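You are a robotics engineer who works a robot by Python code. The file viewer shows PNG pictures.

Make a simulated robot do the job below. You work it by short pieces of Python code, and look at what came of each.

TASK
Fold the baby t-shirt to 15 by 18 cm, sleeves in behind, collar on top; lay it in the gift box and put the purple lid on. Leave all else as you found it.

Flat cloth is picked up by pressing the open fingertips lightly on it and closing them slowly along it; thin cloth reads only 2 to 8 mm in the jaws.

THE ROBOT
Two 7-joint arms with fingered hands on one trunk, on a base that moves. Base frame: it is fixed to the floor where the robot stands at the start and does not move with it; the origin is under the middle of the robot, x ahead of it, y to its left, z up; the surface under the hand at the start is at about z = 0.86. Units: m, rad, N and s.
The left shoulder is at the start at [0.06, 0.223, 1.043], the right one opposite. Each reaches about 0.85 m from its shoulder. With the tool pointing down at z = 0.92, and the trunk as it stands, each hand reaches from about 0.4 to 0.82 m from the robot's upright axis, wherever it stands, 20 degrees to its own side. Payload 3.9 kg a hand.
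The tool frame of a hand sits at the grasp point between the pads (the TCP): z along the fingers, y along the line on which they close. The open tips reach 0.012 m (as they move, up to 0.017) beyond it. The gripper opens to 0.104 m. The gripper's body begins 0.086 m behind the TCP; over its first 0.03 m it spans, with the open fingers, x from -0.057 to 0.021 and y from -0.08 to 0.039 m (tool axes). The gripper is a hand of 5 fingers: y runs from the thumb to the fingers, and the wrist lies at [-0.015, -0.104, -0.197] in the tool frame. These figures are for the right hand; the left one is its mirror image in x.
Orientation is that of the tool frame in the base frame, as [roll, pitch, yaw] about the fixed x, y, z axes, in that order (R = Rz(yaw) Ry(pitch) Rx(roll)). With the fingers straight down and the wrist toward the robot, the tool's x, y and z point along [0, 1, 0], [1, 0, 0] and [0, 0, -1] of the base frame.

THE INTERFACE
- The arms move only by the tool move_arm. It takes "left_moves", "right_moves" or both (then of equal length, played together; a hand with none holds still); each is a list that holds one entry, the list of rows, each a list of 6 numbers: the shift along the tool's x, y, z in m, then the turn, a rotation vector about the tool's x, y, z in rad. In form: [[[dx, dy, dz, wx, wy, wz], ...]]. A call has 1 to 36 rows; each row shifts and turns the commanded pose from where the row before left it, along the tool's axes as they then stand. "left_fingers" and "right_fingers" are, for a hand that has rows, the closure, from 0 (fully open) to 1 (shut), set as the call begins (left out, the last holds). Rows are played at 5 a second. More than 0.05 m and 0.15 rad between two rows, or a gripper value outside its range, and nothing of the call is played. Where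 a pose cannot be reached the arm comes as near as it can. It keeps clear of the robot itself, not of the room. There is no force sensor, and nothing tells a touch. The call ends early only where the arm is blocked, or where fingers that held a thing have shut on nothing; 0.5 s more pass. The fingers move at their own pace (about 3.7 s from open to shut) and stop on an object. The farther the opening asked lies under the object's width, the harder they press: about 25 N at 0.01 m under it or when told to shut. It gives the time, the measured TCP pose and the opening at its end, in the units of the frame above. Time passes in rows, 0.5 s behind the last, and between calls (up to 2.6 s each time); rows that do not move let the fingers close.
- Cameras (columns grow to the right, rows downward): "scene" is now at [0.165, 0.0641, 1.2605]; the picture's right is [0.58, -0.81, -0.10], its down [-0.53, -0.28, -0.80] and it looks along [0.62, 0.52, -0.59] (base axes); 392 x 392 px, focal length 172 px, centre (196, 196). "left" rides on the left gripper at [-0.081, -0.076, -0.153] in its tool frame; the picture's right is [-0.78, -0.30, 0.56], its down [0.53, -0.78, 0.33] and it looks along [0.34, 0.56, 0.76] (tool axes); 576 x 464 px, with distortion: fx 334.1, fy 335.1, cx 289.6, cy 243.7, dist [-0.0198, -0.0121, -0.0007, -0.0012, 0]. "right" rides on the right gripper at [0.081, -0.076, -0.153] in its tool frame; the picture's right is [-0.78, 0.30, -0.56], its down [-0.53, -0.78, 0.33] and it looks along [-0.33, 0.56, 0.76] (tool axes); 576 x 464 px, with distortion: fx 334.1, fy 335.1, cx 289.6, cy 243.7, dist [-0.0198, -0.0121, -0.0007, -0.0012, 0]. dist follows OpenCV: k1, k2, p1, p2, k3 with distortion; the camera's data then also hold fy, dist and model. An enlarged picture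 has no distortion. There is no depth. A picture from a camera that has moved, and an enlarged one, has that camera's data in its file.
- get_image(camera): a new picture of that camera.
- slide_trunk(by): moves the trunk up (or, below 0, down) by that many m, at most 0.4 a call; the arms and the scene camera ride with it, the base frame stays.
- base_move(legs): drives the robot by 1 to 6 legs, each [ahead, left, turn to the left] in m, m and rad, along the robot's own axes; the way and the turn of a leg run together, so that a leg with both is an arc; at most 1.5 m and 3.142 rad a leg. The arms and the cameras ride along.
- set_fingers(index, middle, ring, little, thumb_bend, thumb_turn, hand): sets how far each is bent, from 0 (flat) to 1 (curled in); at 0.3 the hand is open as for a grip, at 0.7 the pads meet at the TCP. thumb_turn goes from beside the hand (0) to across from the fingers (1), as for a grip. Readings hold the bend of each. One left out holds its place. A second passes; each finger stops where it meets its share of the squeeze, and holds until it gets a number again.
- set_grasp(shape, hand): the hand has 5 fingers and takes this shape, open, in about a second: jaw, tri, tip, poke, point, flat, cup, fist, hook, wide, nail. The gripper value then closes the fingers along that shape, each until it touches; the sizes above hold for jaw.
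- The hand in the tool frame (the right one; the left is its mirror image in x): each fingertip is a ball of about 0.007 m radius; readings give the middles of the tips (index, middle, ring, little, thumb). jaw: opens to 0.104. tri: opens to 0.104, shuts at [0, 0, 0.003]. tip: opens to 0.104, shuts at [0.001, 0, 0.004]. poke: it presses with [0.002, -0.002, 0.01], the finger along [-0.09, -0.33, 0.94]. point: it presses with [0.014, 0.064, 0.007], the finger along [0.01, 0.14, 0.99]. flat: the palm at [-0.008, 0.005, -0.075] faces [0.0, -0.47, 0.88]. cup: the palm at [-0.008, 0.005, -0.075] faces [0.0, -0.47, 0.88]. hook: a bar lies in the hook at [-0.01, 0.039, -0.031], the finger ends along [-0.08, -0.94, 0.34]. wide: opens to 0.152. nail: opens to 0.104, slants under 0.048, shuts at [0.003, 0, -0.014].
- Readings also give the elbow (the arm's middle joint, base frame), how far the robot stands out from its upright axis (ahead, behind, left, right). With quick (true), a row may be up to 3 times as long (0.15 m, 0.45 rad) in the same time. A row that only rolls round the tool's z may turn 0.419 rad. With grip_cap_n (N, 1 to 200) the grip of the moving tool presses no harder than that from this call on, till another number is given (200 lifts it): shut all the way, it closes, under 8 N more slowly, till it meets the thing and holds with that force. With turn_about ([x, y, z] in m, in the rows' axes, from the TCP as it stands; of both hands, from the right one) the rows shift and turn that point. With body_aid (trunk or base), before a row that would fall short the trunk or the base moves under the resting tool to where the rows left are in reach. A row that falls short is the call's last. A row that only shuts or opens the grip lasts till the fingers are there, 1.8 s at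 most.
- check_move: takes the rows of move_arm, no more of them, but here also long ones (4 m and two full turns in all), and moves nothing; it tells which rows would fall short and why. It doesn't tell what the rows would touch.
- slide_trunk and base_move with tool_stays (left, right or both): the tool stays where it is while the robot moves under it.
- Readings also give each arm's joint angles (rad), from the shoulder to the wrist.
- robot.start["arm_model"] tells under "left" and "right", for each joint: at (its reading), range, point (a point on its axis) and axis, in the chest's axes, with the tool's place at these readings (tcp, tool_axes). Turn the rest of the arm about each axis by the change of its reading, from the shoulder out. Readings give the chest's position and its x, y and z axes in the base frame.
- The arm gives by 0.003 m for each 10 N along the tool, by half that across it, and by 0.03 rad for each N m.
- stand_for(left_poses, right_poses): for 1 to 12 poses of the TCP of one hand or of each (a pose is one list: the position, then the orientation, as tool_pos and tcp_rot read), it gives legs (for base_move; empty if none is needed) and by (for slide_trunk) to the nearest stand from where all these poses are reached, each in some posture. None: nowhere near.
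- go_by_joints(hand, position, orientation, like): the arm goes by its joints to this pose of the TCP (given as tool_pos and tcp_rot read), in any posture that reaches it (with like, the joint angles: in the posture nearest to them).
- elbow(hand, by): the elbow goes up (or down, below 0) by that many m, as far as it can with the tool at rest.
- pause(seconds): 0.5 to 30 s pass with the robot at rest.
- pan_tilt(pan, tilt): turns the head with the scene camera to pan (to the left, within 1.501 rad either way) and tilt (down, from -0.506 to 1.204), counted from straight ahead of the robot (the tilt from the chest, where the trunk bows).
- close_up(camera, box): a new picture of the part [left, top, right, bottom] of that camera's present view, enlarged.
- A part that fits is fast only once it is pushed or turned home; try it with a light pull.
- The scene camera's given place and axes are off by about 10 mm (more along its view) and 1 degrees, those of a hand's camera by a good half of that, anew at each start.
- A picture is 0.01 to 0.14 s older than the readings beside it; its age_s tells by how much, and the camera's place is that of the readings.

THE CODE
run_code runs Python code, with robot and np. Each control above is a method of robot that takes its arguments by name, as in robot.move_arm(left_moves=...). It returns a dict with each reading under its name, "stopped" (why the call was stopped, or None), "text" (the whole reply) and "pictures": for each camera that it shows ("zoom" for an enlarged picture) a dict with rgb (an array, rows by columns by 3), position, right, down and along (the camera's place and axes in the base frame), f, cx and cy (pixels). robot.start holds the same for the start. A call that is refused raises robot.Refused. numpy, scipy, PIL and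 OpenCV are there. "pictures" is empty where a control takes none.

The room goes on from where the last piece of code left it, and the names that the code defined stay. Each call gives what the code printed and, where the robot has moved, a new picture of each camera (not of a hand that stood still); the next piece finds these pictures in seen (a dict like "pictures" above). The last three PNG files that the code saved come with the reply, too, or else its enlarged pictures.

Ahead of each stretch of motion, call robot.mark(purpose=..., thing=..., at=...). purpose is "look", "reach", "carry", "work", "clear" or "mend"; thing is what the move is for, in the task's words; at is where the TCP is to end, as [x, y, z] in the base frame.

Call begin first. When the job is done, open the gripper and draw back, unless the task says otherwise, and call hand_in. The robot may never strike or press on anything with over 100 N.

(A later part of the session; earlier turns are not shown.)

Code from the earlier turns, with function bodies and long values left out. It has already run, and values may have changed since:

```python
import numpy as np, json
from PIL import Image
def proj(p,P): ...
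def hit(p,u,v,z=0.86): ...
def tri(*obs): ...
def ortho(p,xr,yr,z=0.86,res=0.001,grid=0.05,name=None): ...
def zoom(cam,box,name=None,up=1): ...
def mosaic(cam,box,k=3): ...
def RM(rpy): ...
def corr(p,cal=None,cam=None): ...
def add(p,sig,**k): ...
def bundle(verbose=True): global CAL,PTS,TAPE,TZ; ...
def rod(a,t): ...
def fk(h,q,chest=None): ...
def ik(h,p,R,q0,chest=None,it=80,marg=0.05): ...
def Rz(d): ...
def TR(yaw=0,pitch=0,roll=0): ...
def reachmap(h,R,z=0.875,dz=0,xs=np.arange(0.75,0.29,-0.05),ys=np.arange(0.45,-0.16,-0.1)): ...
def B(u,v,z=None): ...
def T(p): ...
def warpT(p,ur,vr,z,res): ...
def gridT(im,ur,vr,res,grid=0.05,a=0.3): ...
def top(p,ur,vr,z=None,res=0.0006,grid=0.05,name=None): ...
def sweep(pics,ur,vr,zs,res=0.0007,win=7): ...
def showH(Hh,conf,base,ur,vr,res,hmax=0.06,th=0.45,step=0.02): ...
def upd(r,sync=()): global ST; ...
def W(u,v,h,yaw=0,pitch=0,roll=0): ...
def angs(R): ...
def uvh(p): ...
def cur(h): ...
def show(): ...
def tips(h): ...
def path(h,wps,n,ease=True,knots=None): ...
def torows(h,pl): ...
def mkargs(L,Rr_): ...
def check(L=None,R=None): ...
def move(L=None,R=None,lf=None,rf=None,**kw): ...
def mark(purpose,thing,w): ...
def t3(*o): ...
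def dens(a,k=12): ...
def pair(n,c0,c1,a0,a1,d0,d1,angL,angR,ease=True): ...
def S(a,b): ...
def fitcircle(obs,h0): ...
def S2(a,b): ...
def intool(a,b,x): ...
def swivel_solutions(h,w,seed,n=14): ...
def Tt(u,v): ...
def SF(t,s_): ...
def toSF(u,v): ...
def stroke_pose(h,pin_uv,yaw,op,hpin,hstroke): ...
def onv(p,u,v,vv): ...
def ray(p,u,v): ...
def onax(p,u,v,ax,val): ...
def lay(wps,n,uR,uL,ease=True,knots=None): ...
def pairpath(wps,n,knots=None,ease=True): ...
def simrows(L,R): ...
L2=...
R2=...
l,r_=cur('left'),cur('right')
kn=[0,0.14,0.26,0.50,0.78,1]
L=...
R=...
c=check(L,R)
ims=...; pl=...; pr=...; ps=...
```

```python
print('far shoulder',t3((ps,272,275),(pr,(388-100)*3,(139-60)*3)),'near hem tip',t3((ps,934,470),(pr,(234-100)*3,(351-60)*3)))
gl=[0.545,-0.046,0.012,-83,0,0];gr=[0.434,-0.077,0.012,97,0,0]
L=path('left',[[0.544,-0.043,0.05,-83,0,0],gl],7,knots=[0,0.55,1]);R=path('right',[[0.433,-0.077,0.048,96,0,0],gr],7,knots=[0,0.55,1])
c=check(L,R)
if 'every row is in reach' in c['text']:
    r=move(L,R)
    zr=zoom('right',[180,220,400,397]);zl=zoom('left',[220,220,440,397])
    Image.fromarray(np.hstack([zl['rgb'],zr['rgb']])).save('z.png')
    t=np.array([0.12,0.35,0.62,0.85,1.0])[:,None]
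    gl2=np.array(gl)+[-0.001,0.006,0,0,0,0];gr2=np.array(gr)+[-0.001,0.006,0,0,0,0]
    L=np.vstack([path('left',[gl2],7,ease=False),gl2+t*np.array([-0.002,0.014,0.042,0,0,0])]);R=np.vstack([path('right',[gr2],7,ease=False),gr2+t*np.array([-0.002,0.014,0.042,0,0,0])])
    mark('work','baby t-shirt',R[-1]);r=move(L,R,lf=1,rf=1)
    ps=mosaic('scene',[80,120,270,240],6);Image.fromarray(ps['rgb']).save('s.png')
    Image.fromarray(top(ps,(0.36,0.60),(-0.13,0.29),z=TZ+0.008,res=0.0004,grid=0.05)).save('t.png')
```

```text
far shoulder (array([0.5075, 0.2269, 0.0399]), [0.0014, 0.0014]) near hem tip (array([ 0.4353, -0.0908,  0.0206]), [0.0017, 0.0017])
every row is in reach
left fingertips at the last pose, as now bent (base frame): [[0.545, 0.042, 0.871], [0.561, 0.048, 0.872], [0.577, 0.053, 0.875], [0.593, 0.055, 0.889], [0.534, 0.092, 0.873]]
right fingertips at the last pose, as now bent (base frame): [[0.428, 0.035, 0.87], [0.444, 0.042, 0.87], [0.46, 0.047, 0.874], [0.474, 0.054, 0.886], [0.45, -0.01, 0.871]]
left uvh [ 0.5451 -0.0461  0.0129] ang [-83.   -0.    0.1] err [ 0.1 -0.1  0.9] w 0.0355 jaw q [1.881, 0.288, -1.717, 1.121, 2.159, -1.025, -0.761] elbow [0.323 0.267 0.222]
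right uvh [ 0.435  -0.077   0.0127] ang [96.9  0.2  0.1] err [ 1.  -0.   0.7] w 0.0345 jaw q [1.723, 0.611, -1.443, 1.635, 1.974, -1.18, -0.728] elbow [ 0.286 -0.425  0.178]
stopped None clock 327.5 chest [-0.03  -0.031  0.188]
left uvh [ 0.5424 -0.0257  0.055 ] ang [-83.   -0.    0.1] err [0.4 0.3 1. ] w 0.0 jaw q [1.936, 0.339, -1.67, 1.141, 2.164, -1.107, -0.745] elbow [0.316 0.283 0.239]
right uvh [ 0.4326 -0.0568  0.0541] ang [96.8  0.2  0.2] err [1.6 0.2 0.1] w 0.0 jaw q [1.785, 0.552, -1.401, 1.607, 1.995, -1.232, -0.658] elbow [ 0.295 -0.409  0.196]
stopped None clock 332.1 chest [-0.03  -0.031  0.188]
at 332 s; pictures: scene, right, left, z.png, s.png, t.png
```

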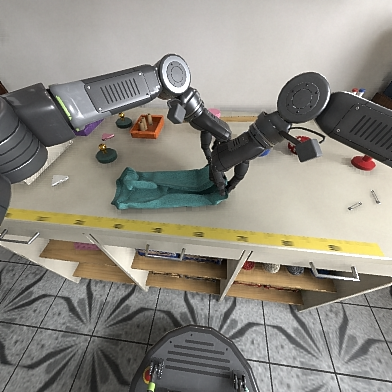

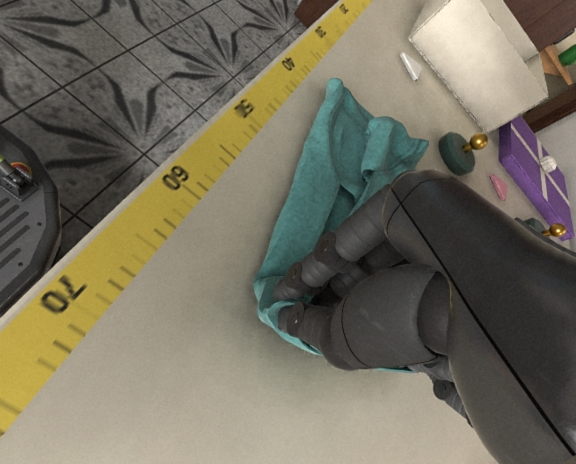

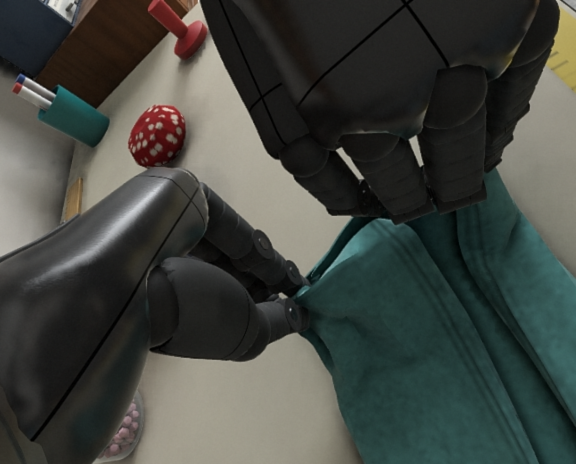

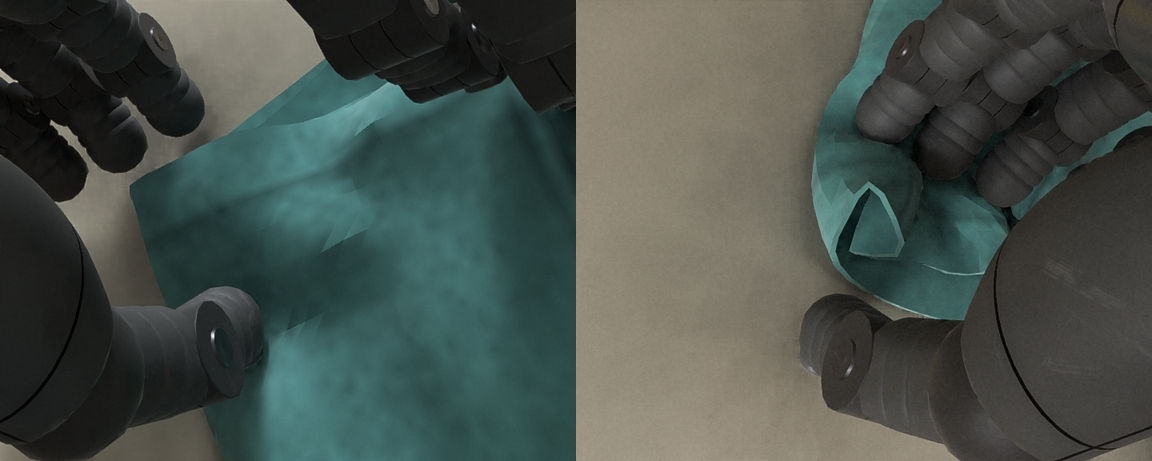

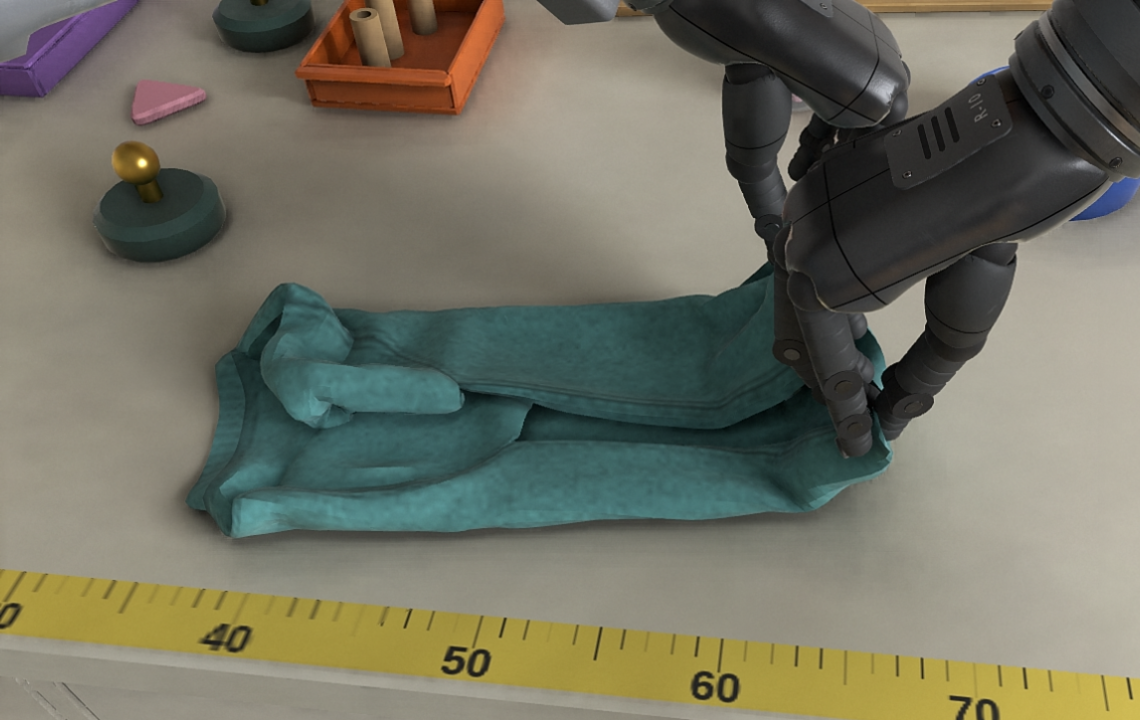

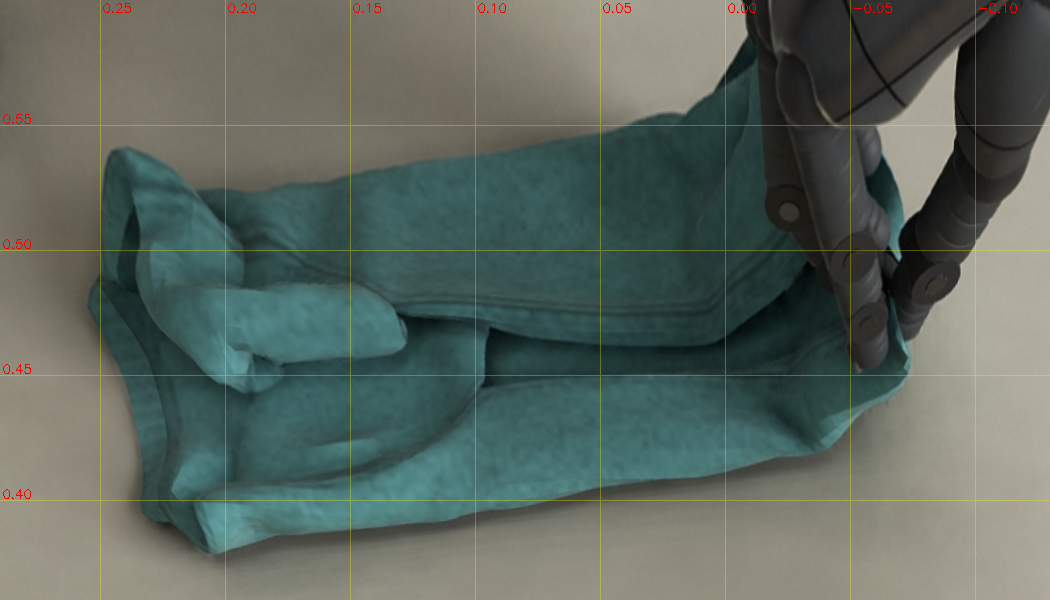

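```python
O=np.array([0.485,0.254]);dd=np.array([0.148,-0.989]);nn=np.array([0.989,0.148])
def st(s,t,h,yaw,p=0):return [*(O+s*dd+t*nn),h,yaw,p,0]
kn=[0,0.27,0.52,0.8,1]
L=path('left',[st(0.24,0.015,0.10,-82,2),st(0.17,0.015,0.118,-82,6),st(0.095,0.015,0.088,-82,11),st(0.052,0.015,0.058,-82,14)],15,knots=kn)
R=path('right',[st(0.25,-0.098,0.108,98,0),st(0.17,-0.098,0.13,98,-2),st(0.088,-0.098,0.095,98,-5),st(0.036,-0.098,0.055,98,-8)],15,knots=kn)
c=check(L,R)
if 'every row is in reach' in c['text']:
    mark('work','baby t-shirt',R[-1]);r=move(L,R)
    ps=mosaic('scene',[80,120,230,240],6);Image.fromarray(ps['rgb']).save('s.png')
    pl=mosaic('left',[200,100,576,464],3);pr=mosaic('right',[60,200,480,464],3)
    ims=[top(p,(0.35,0.60),(0.03,0.29),z=TZ+0.012,res=0.0005,grid=0.05) for p in (ps,pl,pr)]
    Image.fromarray(np.hstack(ims)).save('t3.png')
```

```text
every row is in reach
left fingertips at the last pose, as now bent (base frame): [[0.449, 0.298, 0.918], [0.466, 0.306, 0.92], [0.48, 0.316, 0.922], [0.493, 0.322, 0.934], [0.452, 0.312, 0.916]]
right fingertips at the last pose, as now bent (base frame): [[0.336, 0.282, 0.913], [0.356, 0.283, 0.917], [0.371, 0.29, 0.917], [0.383, 0.298, 0.93], [0.347, 0.273, 0.916]]
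left uvh [0.5067 0.2051 0.0595] ang [-81.7  13.8  -0.2] err [-0.8  0.3  1.5] w 0.0 jaw q [1.84, 0.949, -1.56, 1.337, 2.388, -1.234, -1.141] elbow [0.212 0.447 0.2  ]
right uvh [0.3951 0.2041 0.0557] ang [98.2 -7.9 -0.2] err [1.7 0.2 0.7] w 0.0 jaw q [1.925, -0.241, -1.522, 1.035, 1.929, -1.197, -0.457] elbow [ 0.315 -0.156  0.237]
stopped None clock 336.5 chest [-0.03  -0.028  0.187]
at 337 s; pictures: scene, right, left, s.png, t3.png
```

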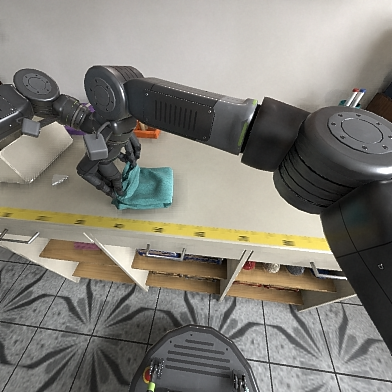

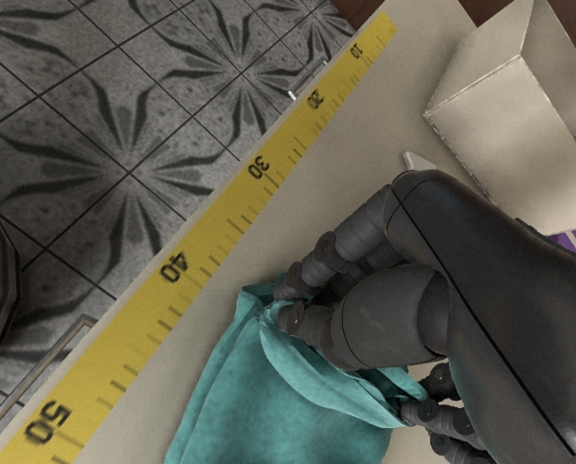

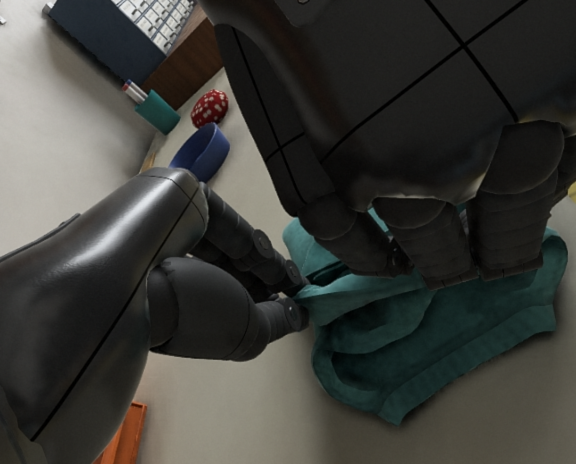

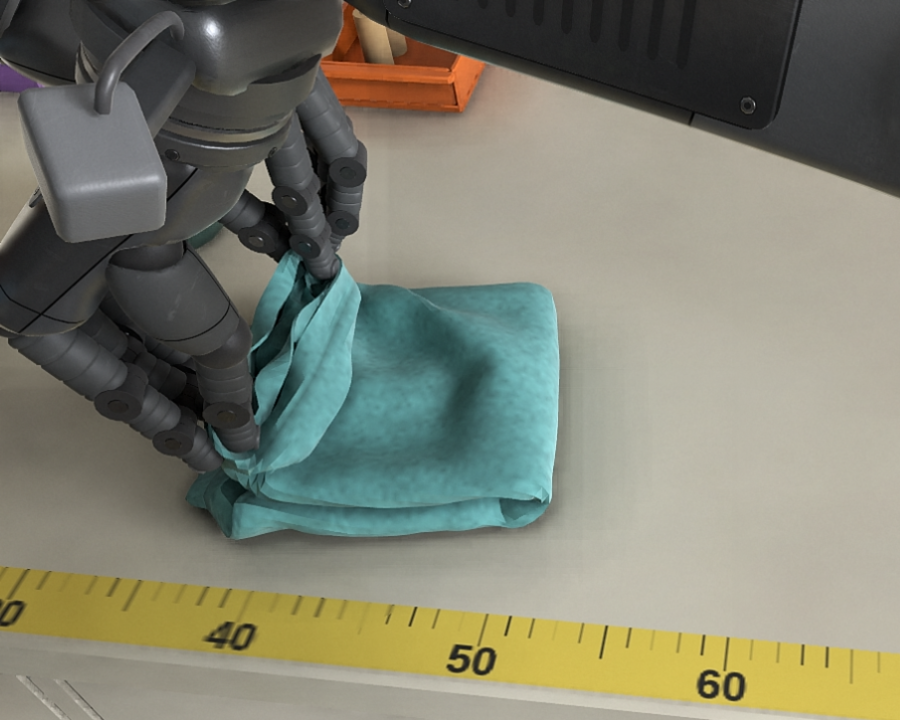

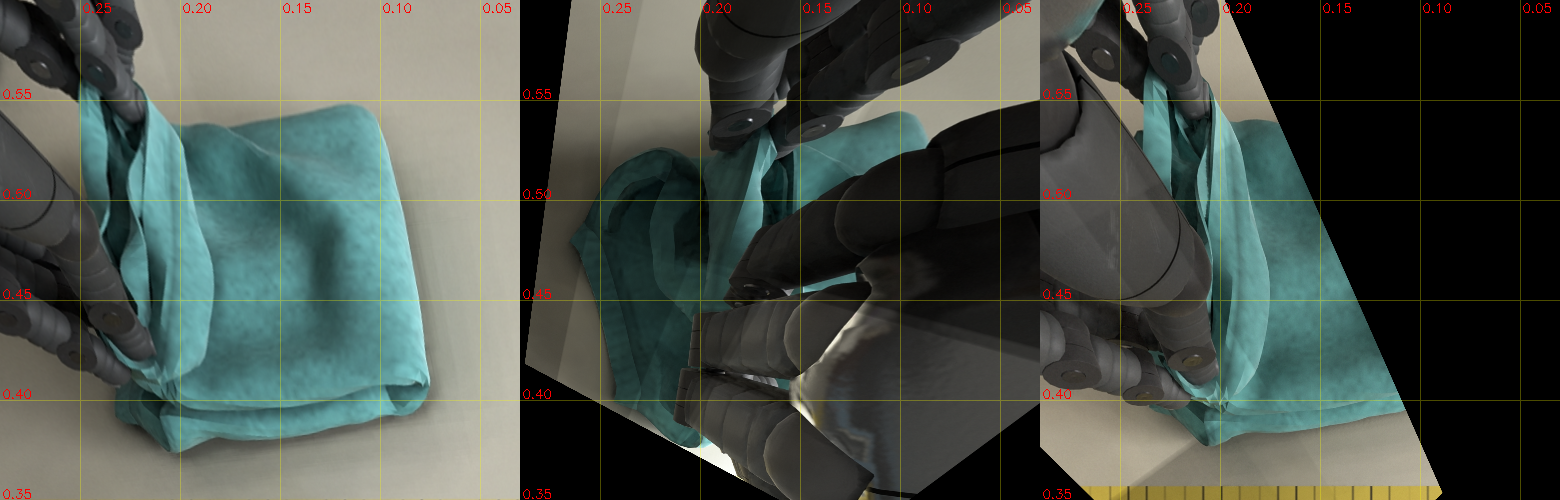

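```python
L=path('left',[st(0.033,0.015,0.052,-82,18)],4);R=path('right',[st(0.017,-0.098,0.042,98,-10)],4)
c=check(L,R)
if 'every row is in reach' in c['text']:
    r=move(L,R)
    l,r_=cur('left'),cur('right')
    kn=[0,0.16,0.36,0.66,1]
    L=path('left',[st(0.03,0.015,0.053,-82,18),st(0.02,0.015,0.09,-82,14),st(0.075,0.012,0.115,-82,6),st(0.145,0.008,0.095,-82,0)],16,knots=kn,ease=False)
    R=path('right',[st(0.014,-0.098,0.043,98,-10),st(0.005,-0.097,0.082,98,-6),st(0.07,-0.094,0.112,98,-1),st(0.145,-0.09,0.095,98,2)],16,knots=kn,ease=False)
    c=check(L,R)
    if 'every row is in reach' in c['text']:
        mark('reach','baby t-shirt',R[-1]);r=move(L,R,lf=0.66,rf=0.66)
    ps=mosaic('scene',[80,120,230,240],6);Image.fromarray(ps['rgb']).save('s.png')
    pl=mosaic('left',[200,200,576,464],3);pr=mosaic('right',[60,160,480,464],3)
    ims=[top(p,(0.35,0.60),(0.03,0.29),z=TZ+0.012,res=0.0005,grid=0.05) for p in (ps,pl,pr)]
    Image.fromarray(np.hstack(ims)).save('t3.png')
```

```text
every row is in reach
left fingertips at the last pose, as now bent (base frame): [[0.442, 0.316, 0.913], [0.46, 0.324, 0.914], [0.473, 0.334, 0.916], [0.486, 0.34, 0.928], [0.446, 0.329, 0.91]]
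right fingertips at the last pose, as now bent (base frame): [[0.329, 0.299, 0.9], [0.349, 0.301, 0.904], [0.364, 0.308, 0.904], [0.377, 0.317, 0.917], [0.34, 0.292, 0.903]]
left uvh [0.5044 0.2232 0.0537] ang [-81.9  18.   -0.1] err [-0.3 -0.4  1.7] w 0.0 jaw q [1.778, 0.993, -1.518, 1.311, 2.45, -1.25, -1.229] elbow [0.202 0.456 0.188]
right uvh [0.3918 0.2232 0.0431] ang [98.2 -9.7  0.1] err [1.2 0.5 1.1] w 0.0 jaw q [1.911, -0.33, -1.534, 0.93, 1.916, -1.218, -0.475] elbow [ 0.305 -0.129  0.231]
stopped None clock 337.9 chest [-0.031 -0.028  0.187]
every row is in reach
left fingertips at the last pose, as now bent (base frame): [[0.475, 0.209, 0.954], [0.492, 0.217, 0.956], [0.506, 0.226, 0.959], [0.521, 0.229, 0.971], [0.478, 0.223, 0.955]]
right fingertips at the last pose, as now bent (base frame): [[0.381, 0.183, 0.953], [0.401, 0.184, 0.956], [0.416, 0.191, 0.957], [0.43, 0.197, 0.97], [0.392, 0.175, 0.954]]
left uvh [0.5137 0.1111 0.0971] ang [-81.7  -0.   -0.1] err [-0.7 -0.7  2.1] w 0.0351 jaw q [2.011, 0.684, -1.637, 1.344, 2.201, -1.25, -0.805] elbow [0.263 0.384 0.25 ]
right uvh [0.4185 0.0972 0.096 ] ang [98.1  2.   0.2] err [ 1.  -0.1  1. ] w 0.0359 jaw q [1.911, 0.159, -1.454, 1.367, 2.03, -1.14, -0.527] elbow [ 0.328 -0.286  0.238]
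stopped None clock 342.3 chest [-0.03  -0.03   0.188]
at 342 s; pictures: scene, right, left, s.png, t3.png
```

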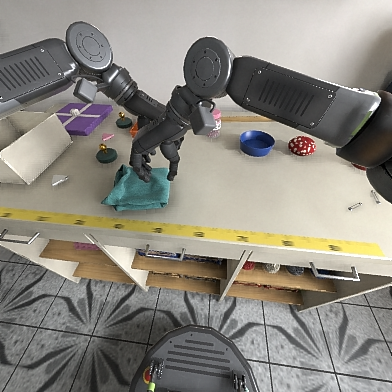

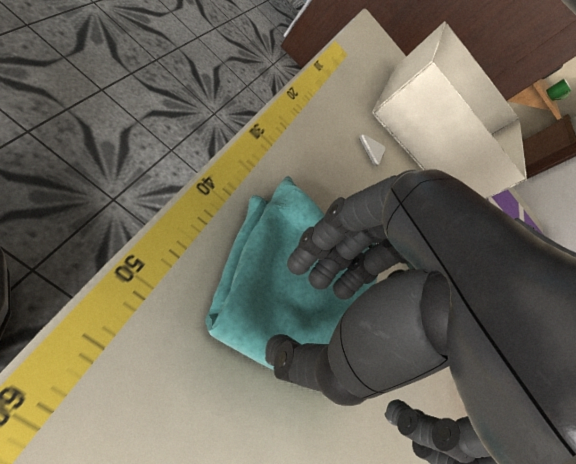

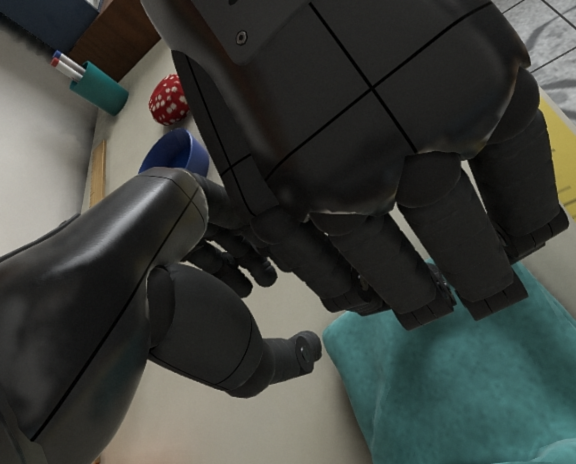

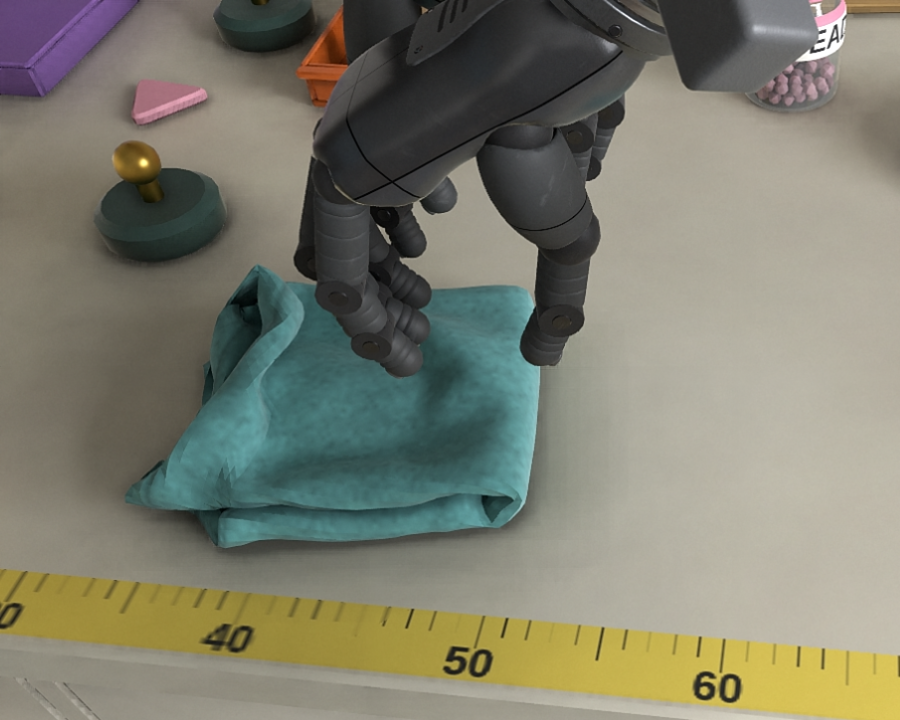

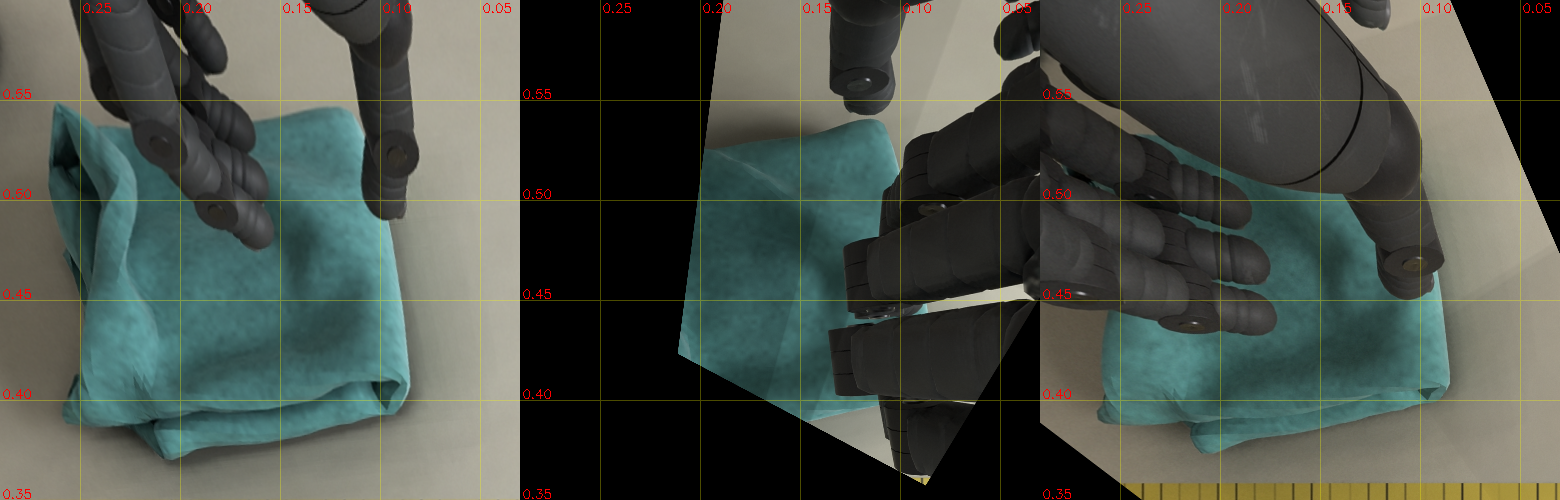

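```python
gl=[0.5195,0.1135,0.013,-82,0,0];gr=[0.419,0.0995,0.013,98,0,0]
L=path('left',[[0.519,0.113,0.05,-82,0,0],gl],7,knots=[0,0.5,1]);R=path('right',[[0.419,0.099,0.05,98,0,0],gr],7,knots=[0,0.5,1])
c=check(L,R)
if 'every row is in reach' in c['text']:
    mark('reach','baby t-shirt',gr);r=move(L,R)
    zr=zoom('right',[180,220,400,397]);zl=zoom('left',[220,220,440,397])
    Image.fromarray(np.hstack([zl['rgb'],zr['rgb']])).save('z.png')
    t=np.array([0.12,0.35,0.62,0.85,1.0])[:,None]
    L=np.vstack([np.tile(gl,(7,1)),np.array(gl)+t*np.array([0,0.002,0.05,0,0,0])]);R=np.vstack([np.tile(gr,(7,1)),np.array(gr)+t*np.array([0,0.002,0.05,0,0,0])])
    mark('work','baby t-shirt',R[-1]);r=move(L,R,lf=1,rf=1)
    ps=mosaic('scene',[80,120,230,240],6);Image.fromarray(ps['rgb']).save('s.png')
```

```text
every row is in reach
left fingertips at the last pose, as now bent (base frame): [[0.488, 0.193, 0.873], [0.504, 0.199, 0.873], [0.52, 0.205, 0.877], [0.534, 0.208, 0.889], [0.476, 0.243, 0.874]]
right fingertips at the last pose, as now bent (base frame): [[0.376, 0.206, 0.872], [0.393, 0.211, 0.872], [0.407, 0.217, 0.876], [0.422, 0.225, 0.888], [0.399, 0.16, 0.873]]
left uvh [0.519  0.1135 0.0169] ang [-81.7   0.1   0. ] err [-0.5  0.   3.9] w 0.0352 jaw q [1.885, 0.705, -1.679, 1.377, 2.154, -1.119, -0.873] elbow [0.266 0.389 0.214]
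right uvh [0.4197 0.0998 0.0159] ang [98.1  0.5 -0.2] err [0.7 0.3 2.9] w 0.0357 jaw q [1.805, 0.155, -1.541, 1.405, 1.934, -1.037, -0.543] elbow [ 0.332 -0.285  0.199]
stopped None clock 344.2 chest [-0.031 -0.03   0.187]
left uvh [0.5186 0.1152 0.065 ] ang [-81.7   0.1  -0.1] err [-0.9 -0.3  2. ] w 0.0 jaw q [1.962, 0.695, -1.66, 1.349, 2.189, -1.199, -0.843] elbow [0.265 0.387 0.237]
right uvh [0.4201 0.1022 0.0639] ang [98.1  0.2 -0.1] err [1.1 0.7 0.9] w 0.0 jaw q [1.868, 0.136, -1.48, 1.367, 1.972, -1.121, -0.524] elbow [ 0.331 -0.278  0.223]
stopped None clock 350.0 chest [-0.031 -0.029  0.188]
at 350 s; pictures: scene, right, left, z.png, s.png
```

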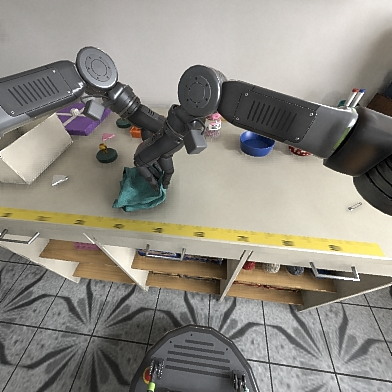

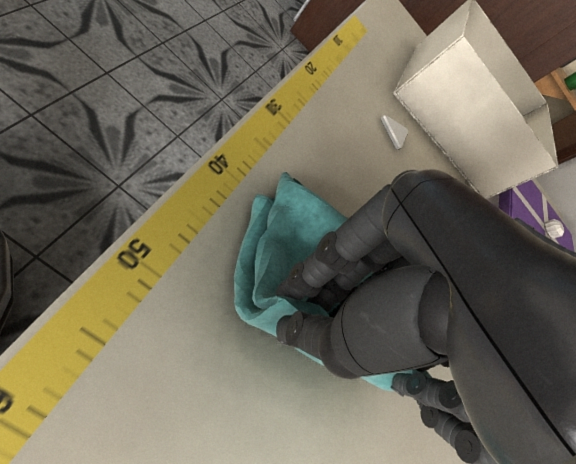

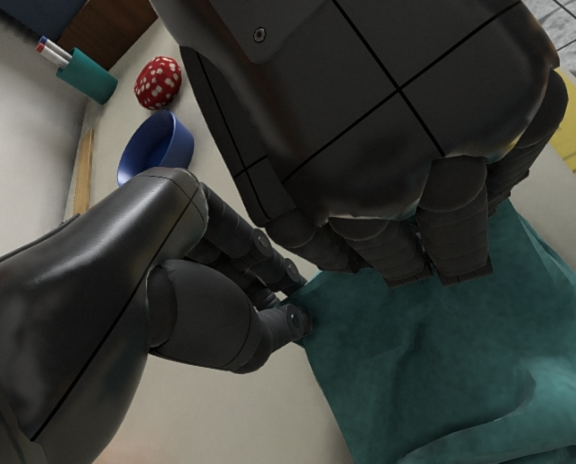

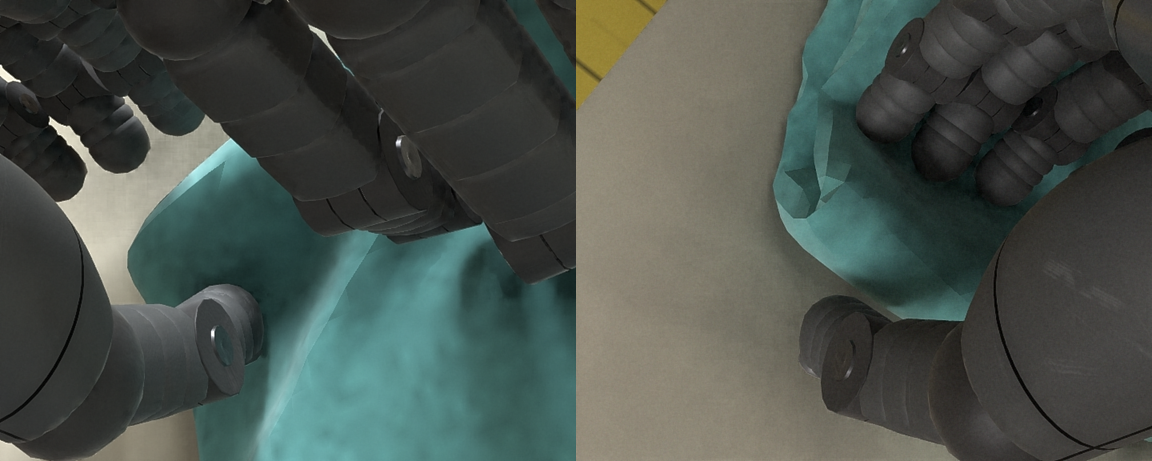

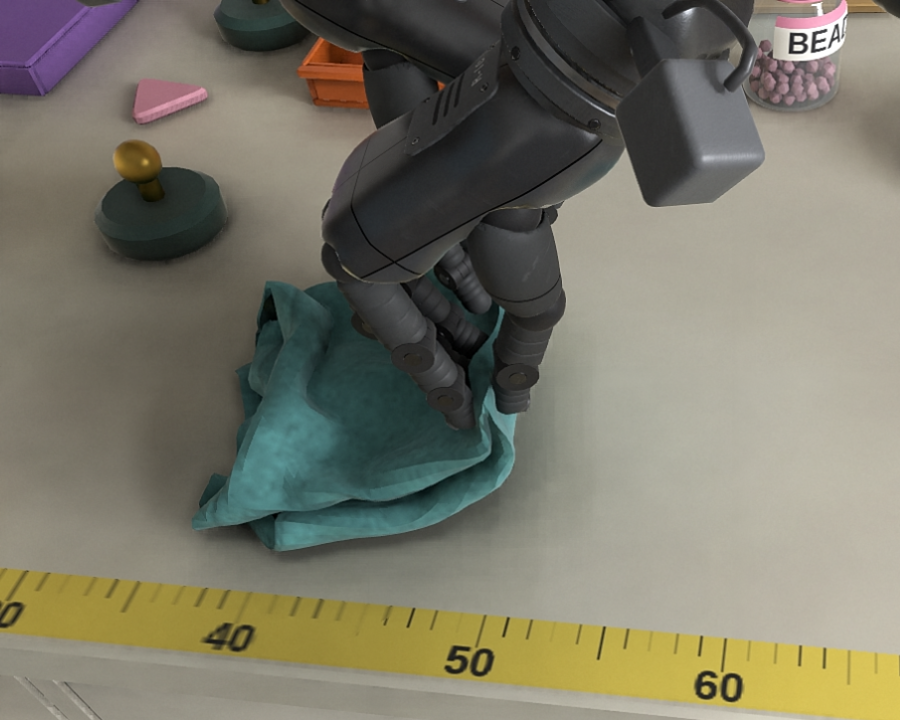

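```python
L,R=pairpath([(0.474,0.10,0.14,4,0.1015,-86,-3,94,3),(0.48,0.065,0.212,0,0.1015,-90,-6,90,6)],10)
c=check(L,R)
if 'every row is in reach' in c['text']:
    mark('work','baby t-shirt',R[-1]);r=move(L,R)
    ps=mosaic('scene',[130,105,220,215],6);Image.fromarray(ps['rgb']).resize((810,990),Image.LANCZOS).save('s.png')
    pr=mosaic('right',[110,240,430,464],3);Image.fromarray(pr['rgb']).save('r.png')
    pl=mosaic('left',[256,180,576,410],3);Image.fromarray(pl['rgb']).save('l.png')
```

```text
every row is in reach
left fingertips at the last pose, as now bent (base frame): [[0.501, 0.167, 1.07], [0.52, 0.172, 1.072], [0.533, 0.179, 1.076], [0.548, 0.179, 1.088], [0.503, 0.184, 1.074]]
right fingertips at the last pose, as now bent (base frame): [[0.401, 0.156, 1.07], [0.42, 0.161, 1.071], [0.435, 0.16, 1.074], [0.45, 0.162, 1.087], [0.412, 0.141, 1.069]]
left uvh [0.5301 0.0644 0.2144] ang [-89.7  -6.    0. ] err [-0.6 -0.6  2.4] w 0.0 jaw q [2.18, 0.337, -1.581, 0.864, 2.25, -1.611, -0.908] elbow [0.293 0.282 0.313]
right uvh [0.4311 0.0644 0.2123] ang [90.1  6.  -0.2] err [ 1.8 -0.6  0.3] w 0.0 jaw q [2.07, 0.234, -1.342, 1.311, 2.103, -1.237, -0.412] elbow [ 0.312 -0.31   0.288]
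stopped None clock 353.0 chest [-0.03  -0.03   0.187]
at 354 s; pictures: scene, right, left, s.png, r.png, l.png
```

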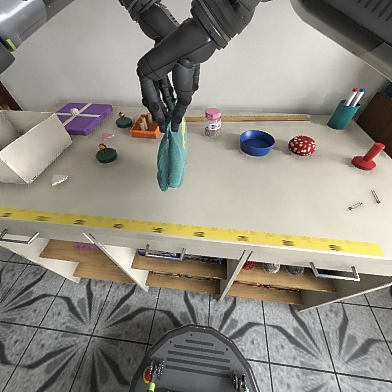

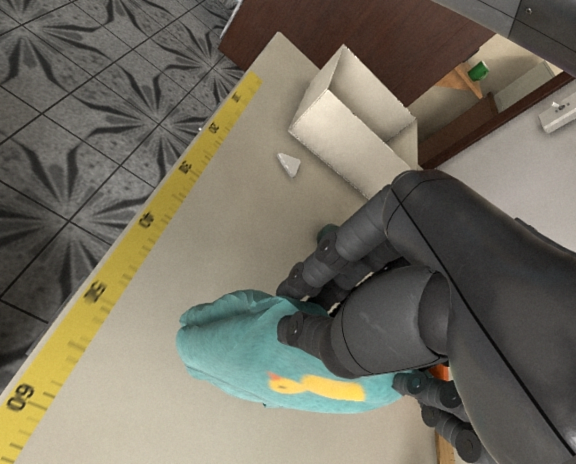

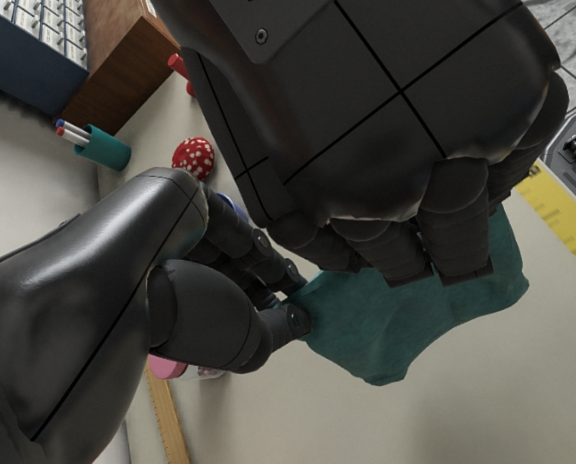

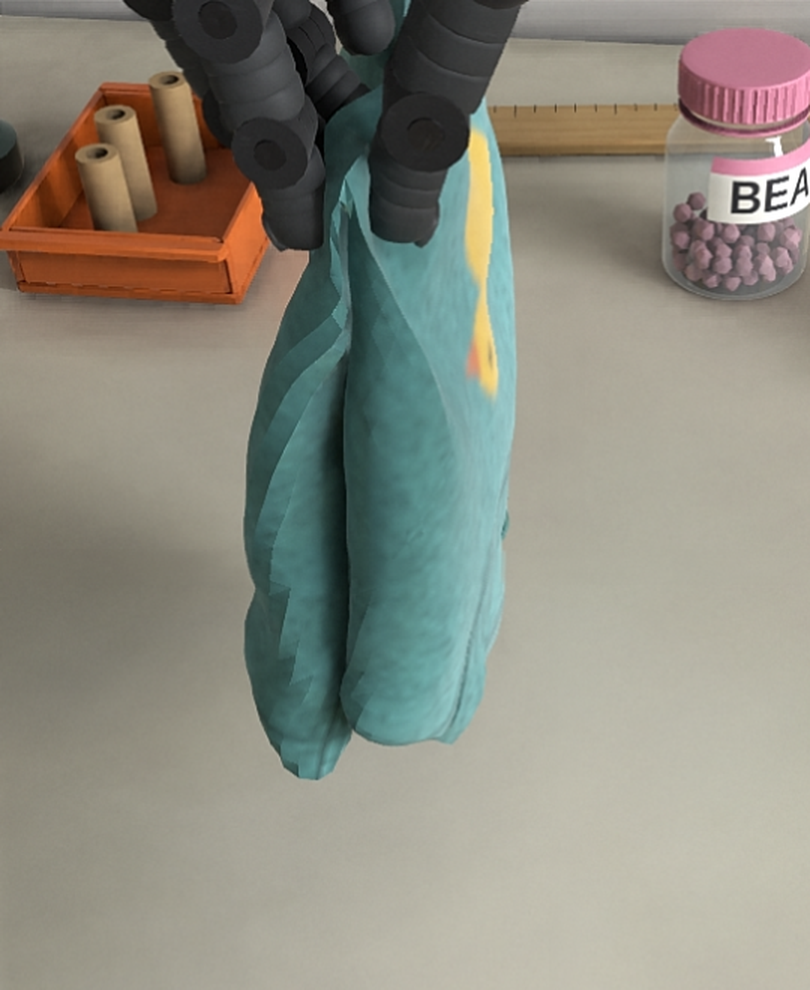

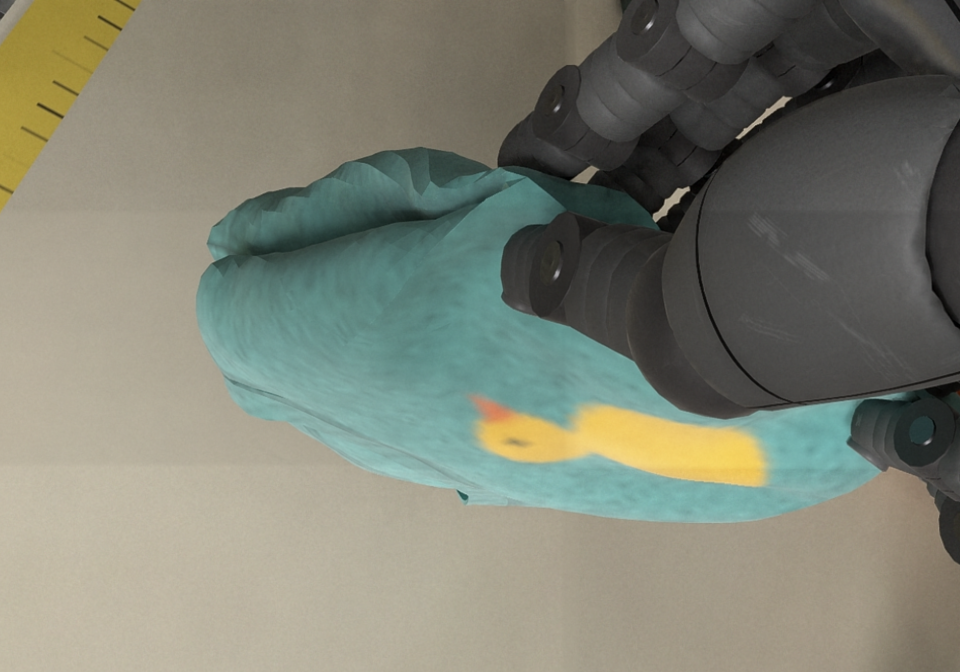

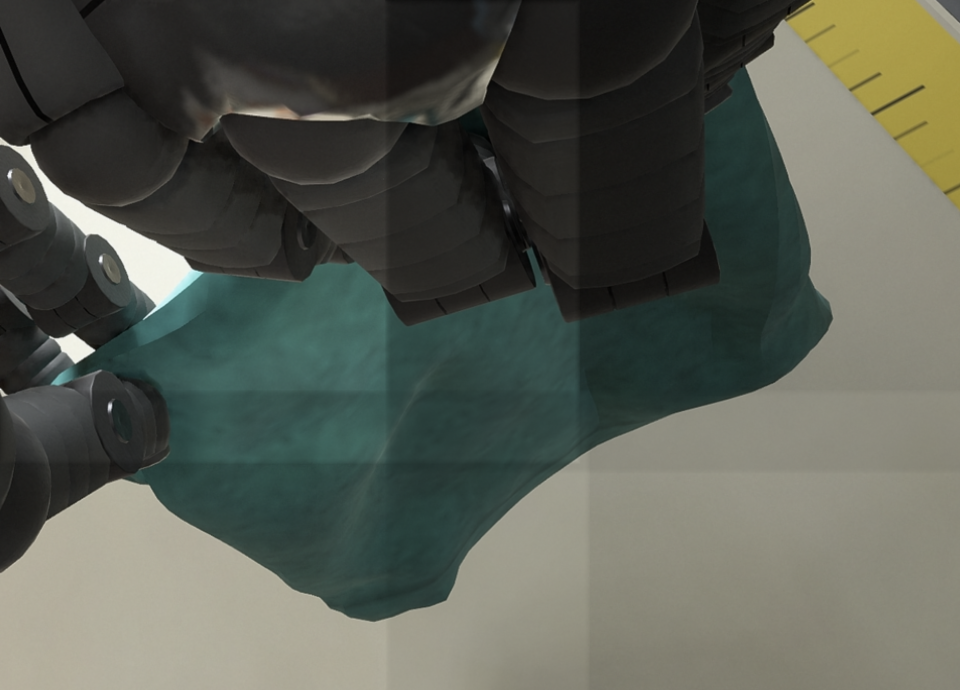

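```python
k=1/1.5
print('near collar tip',t3((ps,452*k,742*k),(pr,245,415)))
print('near shoulder',t3((ps,380*k,743*k),(pr,197,310)))
print('far collar tip',t3((ps,508*k,530*k),(pr,467,503)))
print('near hem',t3((ps,312*k,779*k),(pr,208,243)), t3((ps,300*k,778*k),(pl,830,320)))
print('duck top',t3((ps,472*k,130*k),(pr,765,470)))
for vv in(0.08,0.085,0.09,0.1):
    print(vv,[onax(pl,*q,1,vv).round(3).tolist() for q in [(150,485),(290,585),(372,620),(445,600),(600,442),(780,382),(830,320)]])
```

```text
near collar tip (array([0.4517, 0.0559, 0.0286]), [0.0018, 0.0018])
near shoulder (array([0.4151, 0.066 , 0.0659]), [0.0017, 0.0017])
far collar tip (array([0.5226, 0.0513, 0.0518]), [0.0009, 0.0009])
near hem (array([0.4118, 0.0869, 0.0536]), [0.0, 0.0]) (array([0.4112, 0.0938, 0.0525]), [0.0034, 0.0034])
duck top (array([0.5231, 0.053 , 0.1782]), [0.0007, 0.0007])
0.08 [[0.546, 0.08, 0.182], [0.664, 0.08, -0.167], [1.049, 0.08, -1.424], [1.217, 0.08, -2.56], [0.493, 0.08, -0.196], [0.398, 0.08, -0.361], [0.384, 0.08, -0.143]]
0.085 [[0.536, 0.085, 0.203], [0.64, 0.085, -0.106], [0.982, 0.085, -1.223], [1.131, 0.085, -2.231], [0.488, 0.085, -0.132], [0.404, 0.085, -0.279], [0.392, 0.085, -0.085]]
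0.09 [[0.525, 0.09, 0.224], [0.616, 0.09, -0.046], [0.915, 0.09, -1.021], [1.046, 0.09, -1.902], [0.484, 0.09, -0.068], [0.41, 0.09, -0.197], [0.399, 0.09, -0.027]]
0.1 [[0.504, 0.1, 0.267], [0.569, 0.1, 0.075], [0.781, 0.1, -0.618], [0.874, 0.1, -1.244], [0.474, 0.1, 0.059], [0.422, 0.1, -0.032], [0.415, 0.1, 0.088]]
at 354 s; pictures: none, as the robot has not moved
```

```python
def lay(wps,n,uR,uL,ease=True,knots=None):
    L=path('left',[[uL,v,h,-90,pl_,0] for v,h,pl_,pr_ in wps],n,ease=ease,knots=knots)
    R=path('right',[[uR,v,h,90,pr_,0] for v,h,pl_,pr_ in wps],n,ease=ease,knots=knots)
    return L,R
v0=0.068
L,R=lay([(v0+0.004,0.17,-8,8),(v0+0.035,0.137,-11,11),(v0+0.08,0.096,-15,14),(v0+0.112,0.056,-19,17),(v0+0.122,0.032,-20,18)],16,0.429,0.5305,knots=[0,0.2,0.4,0.65,0.87,1])
print(np.round(L[:,1:3],3).tolist())
c=check(L,R)
if 'every row is in reach' in c['text']:
    Lr,Rr=L.copy(),R.copy()
    mark('work','baby t-shirt',R[-1]);r=move(L[:9],R[:9])
    ps=mosaic('scene',[105,130,215,230],6);Image.fromarray(ps['rgb']).resize((990,900),Image.LANCZOS).save('s.png')
    pl=mosaic('left',[256,180,576,430],3);Image.fromarray(pl['rgb']).save('l.png')
```

```text
[[0.065, 0.204], [0.066, 0.195], [0.068, 0.183], [0.072, 0.171], [0.079, 0.159], [0.092, 0.147], [0.106, 0.134], [0.121, 0.121], [0.136, 0.107], [0.15, 0.094], [0.162, 0.08], [0.173, 0.068], [0.18, 0.056], [0.185, 0.046], [0.188, 0.038], [0.19, 0.032]]
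every row is in reach
left fingertips at the last pose, as now bent (base frame): [[0.474, 0.291, 0.89], [0.493, 0.297, 0.891], [0.507, 0.301, 0.896], [0.523, 0.299, 0.907], [0.477, 0.307, 0.897]]
right fingertips at the last pose, as now bent (base frame): [[0.375, 0.28, 0.892], [0.394, 0.284, 0.893], [0.408, 0.283, 0.895], [0.424, 0.283, 0.907], [0.387, 0.265, 0.887]]
left uvh [0.5305 0.1364 0.1091] ang [-89.7 -13.7   0.1] err [0.  0.2 1.6] w 0.0 jaw q [2.094, 0.527, -1.712, 1.122, 2.154, -1.494, -0.96] elbow [0.284 0.341 0.276]
right uvh [0.4301 0.1367 0.1075] ang [90.1 13.4  0. ] err [1.1 0.5 0. ] w 0.0 jaw q [1.873, 0.166, -1.429, 1.403, 1.97, -0.916, -0.398] elbow [ 0.33  -0.289  0.222]
stopped None clock 356.7 chest [-0.029 -0.029  0.186]
at 357 s; pictures: scene, right, left, s.png, l.png
```

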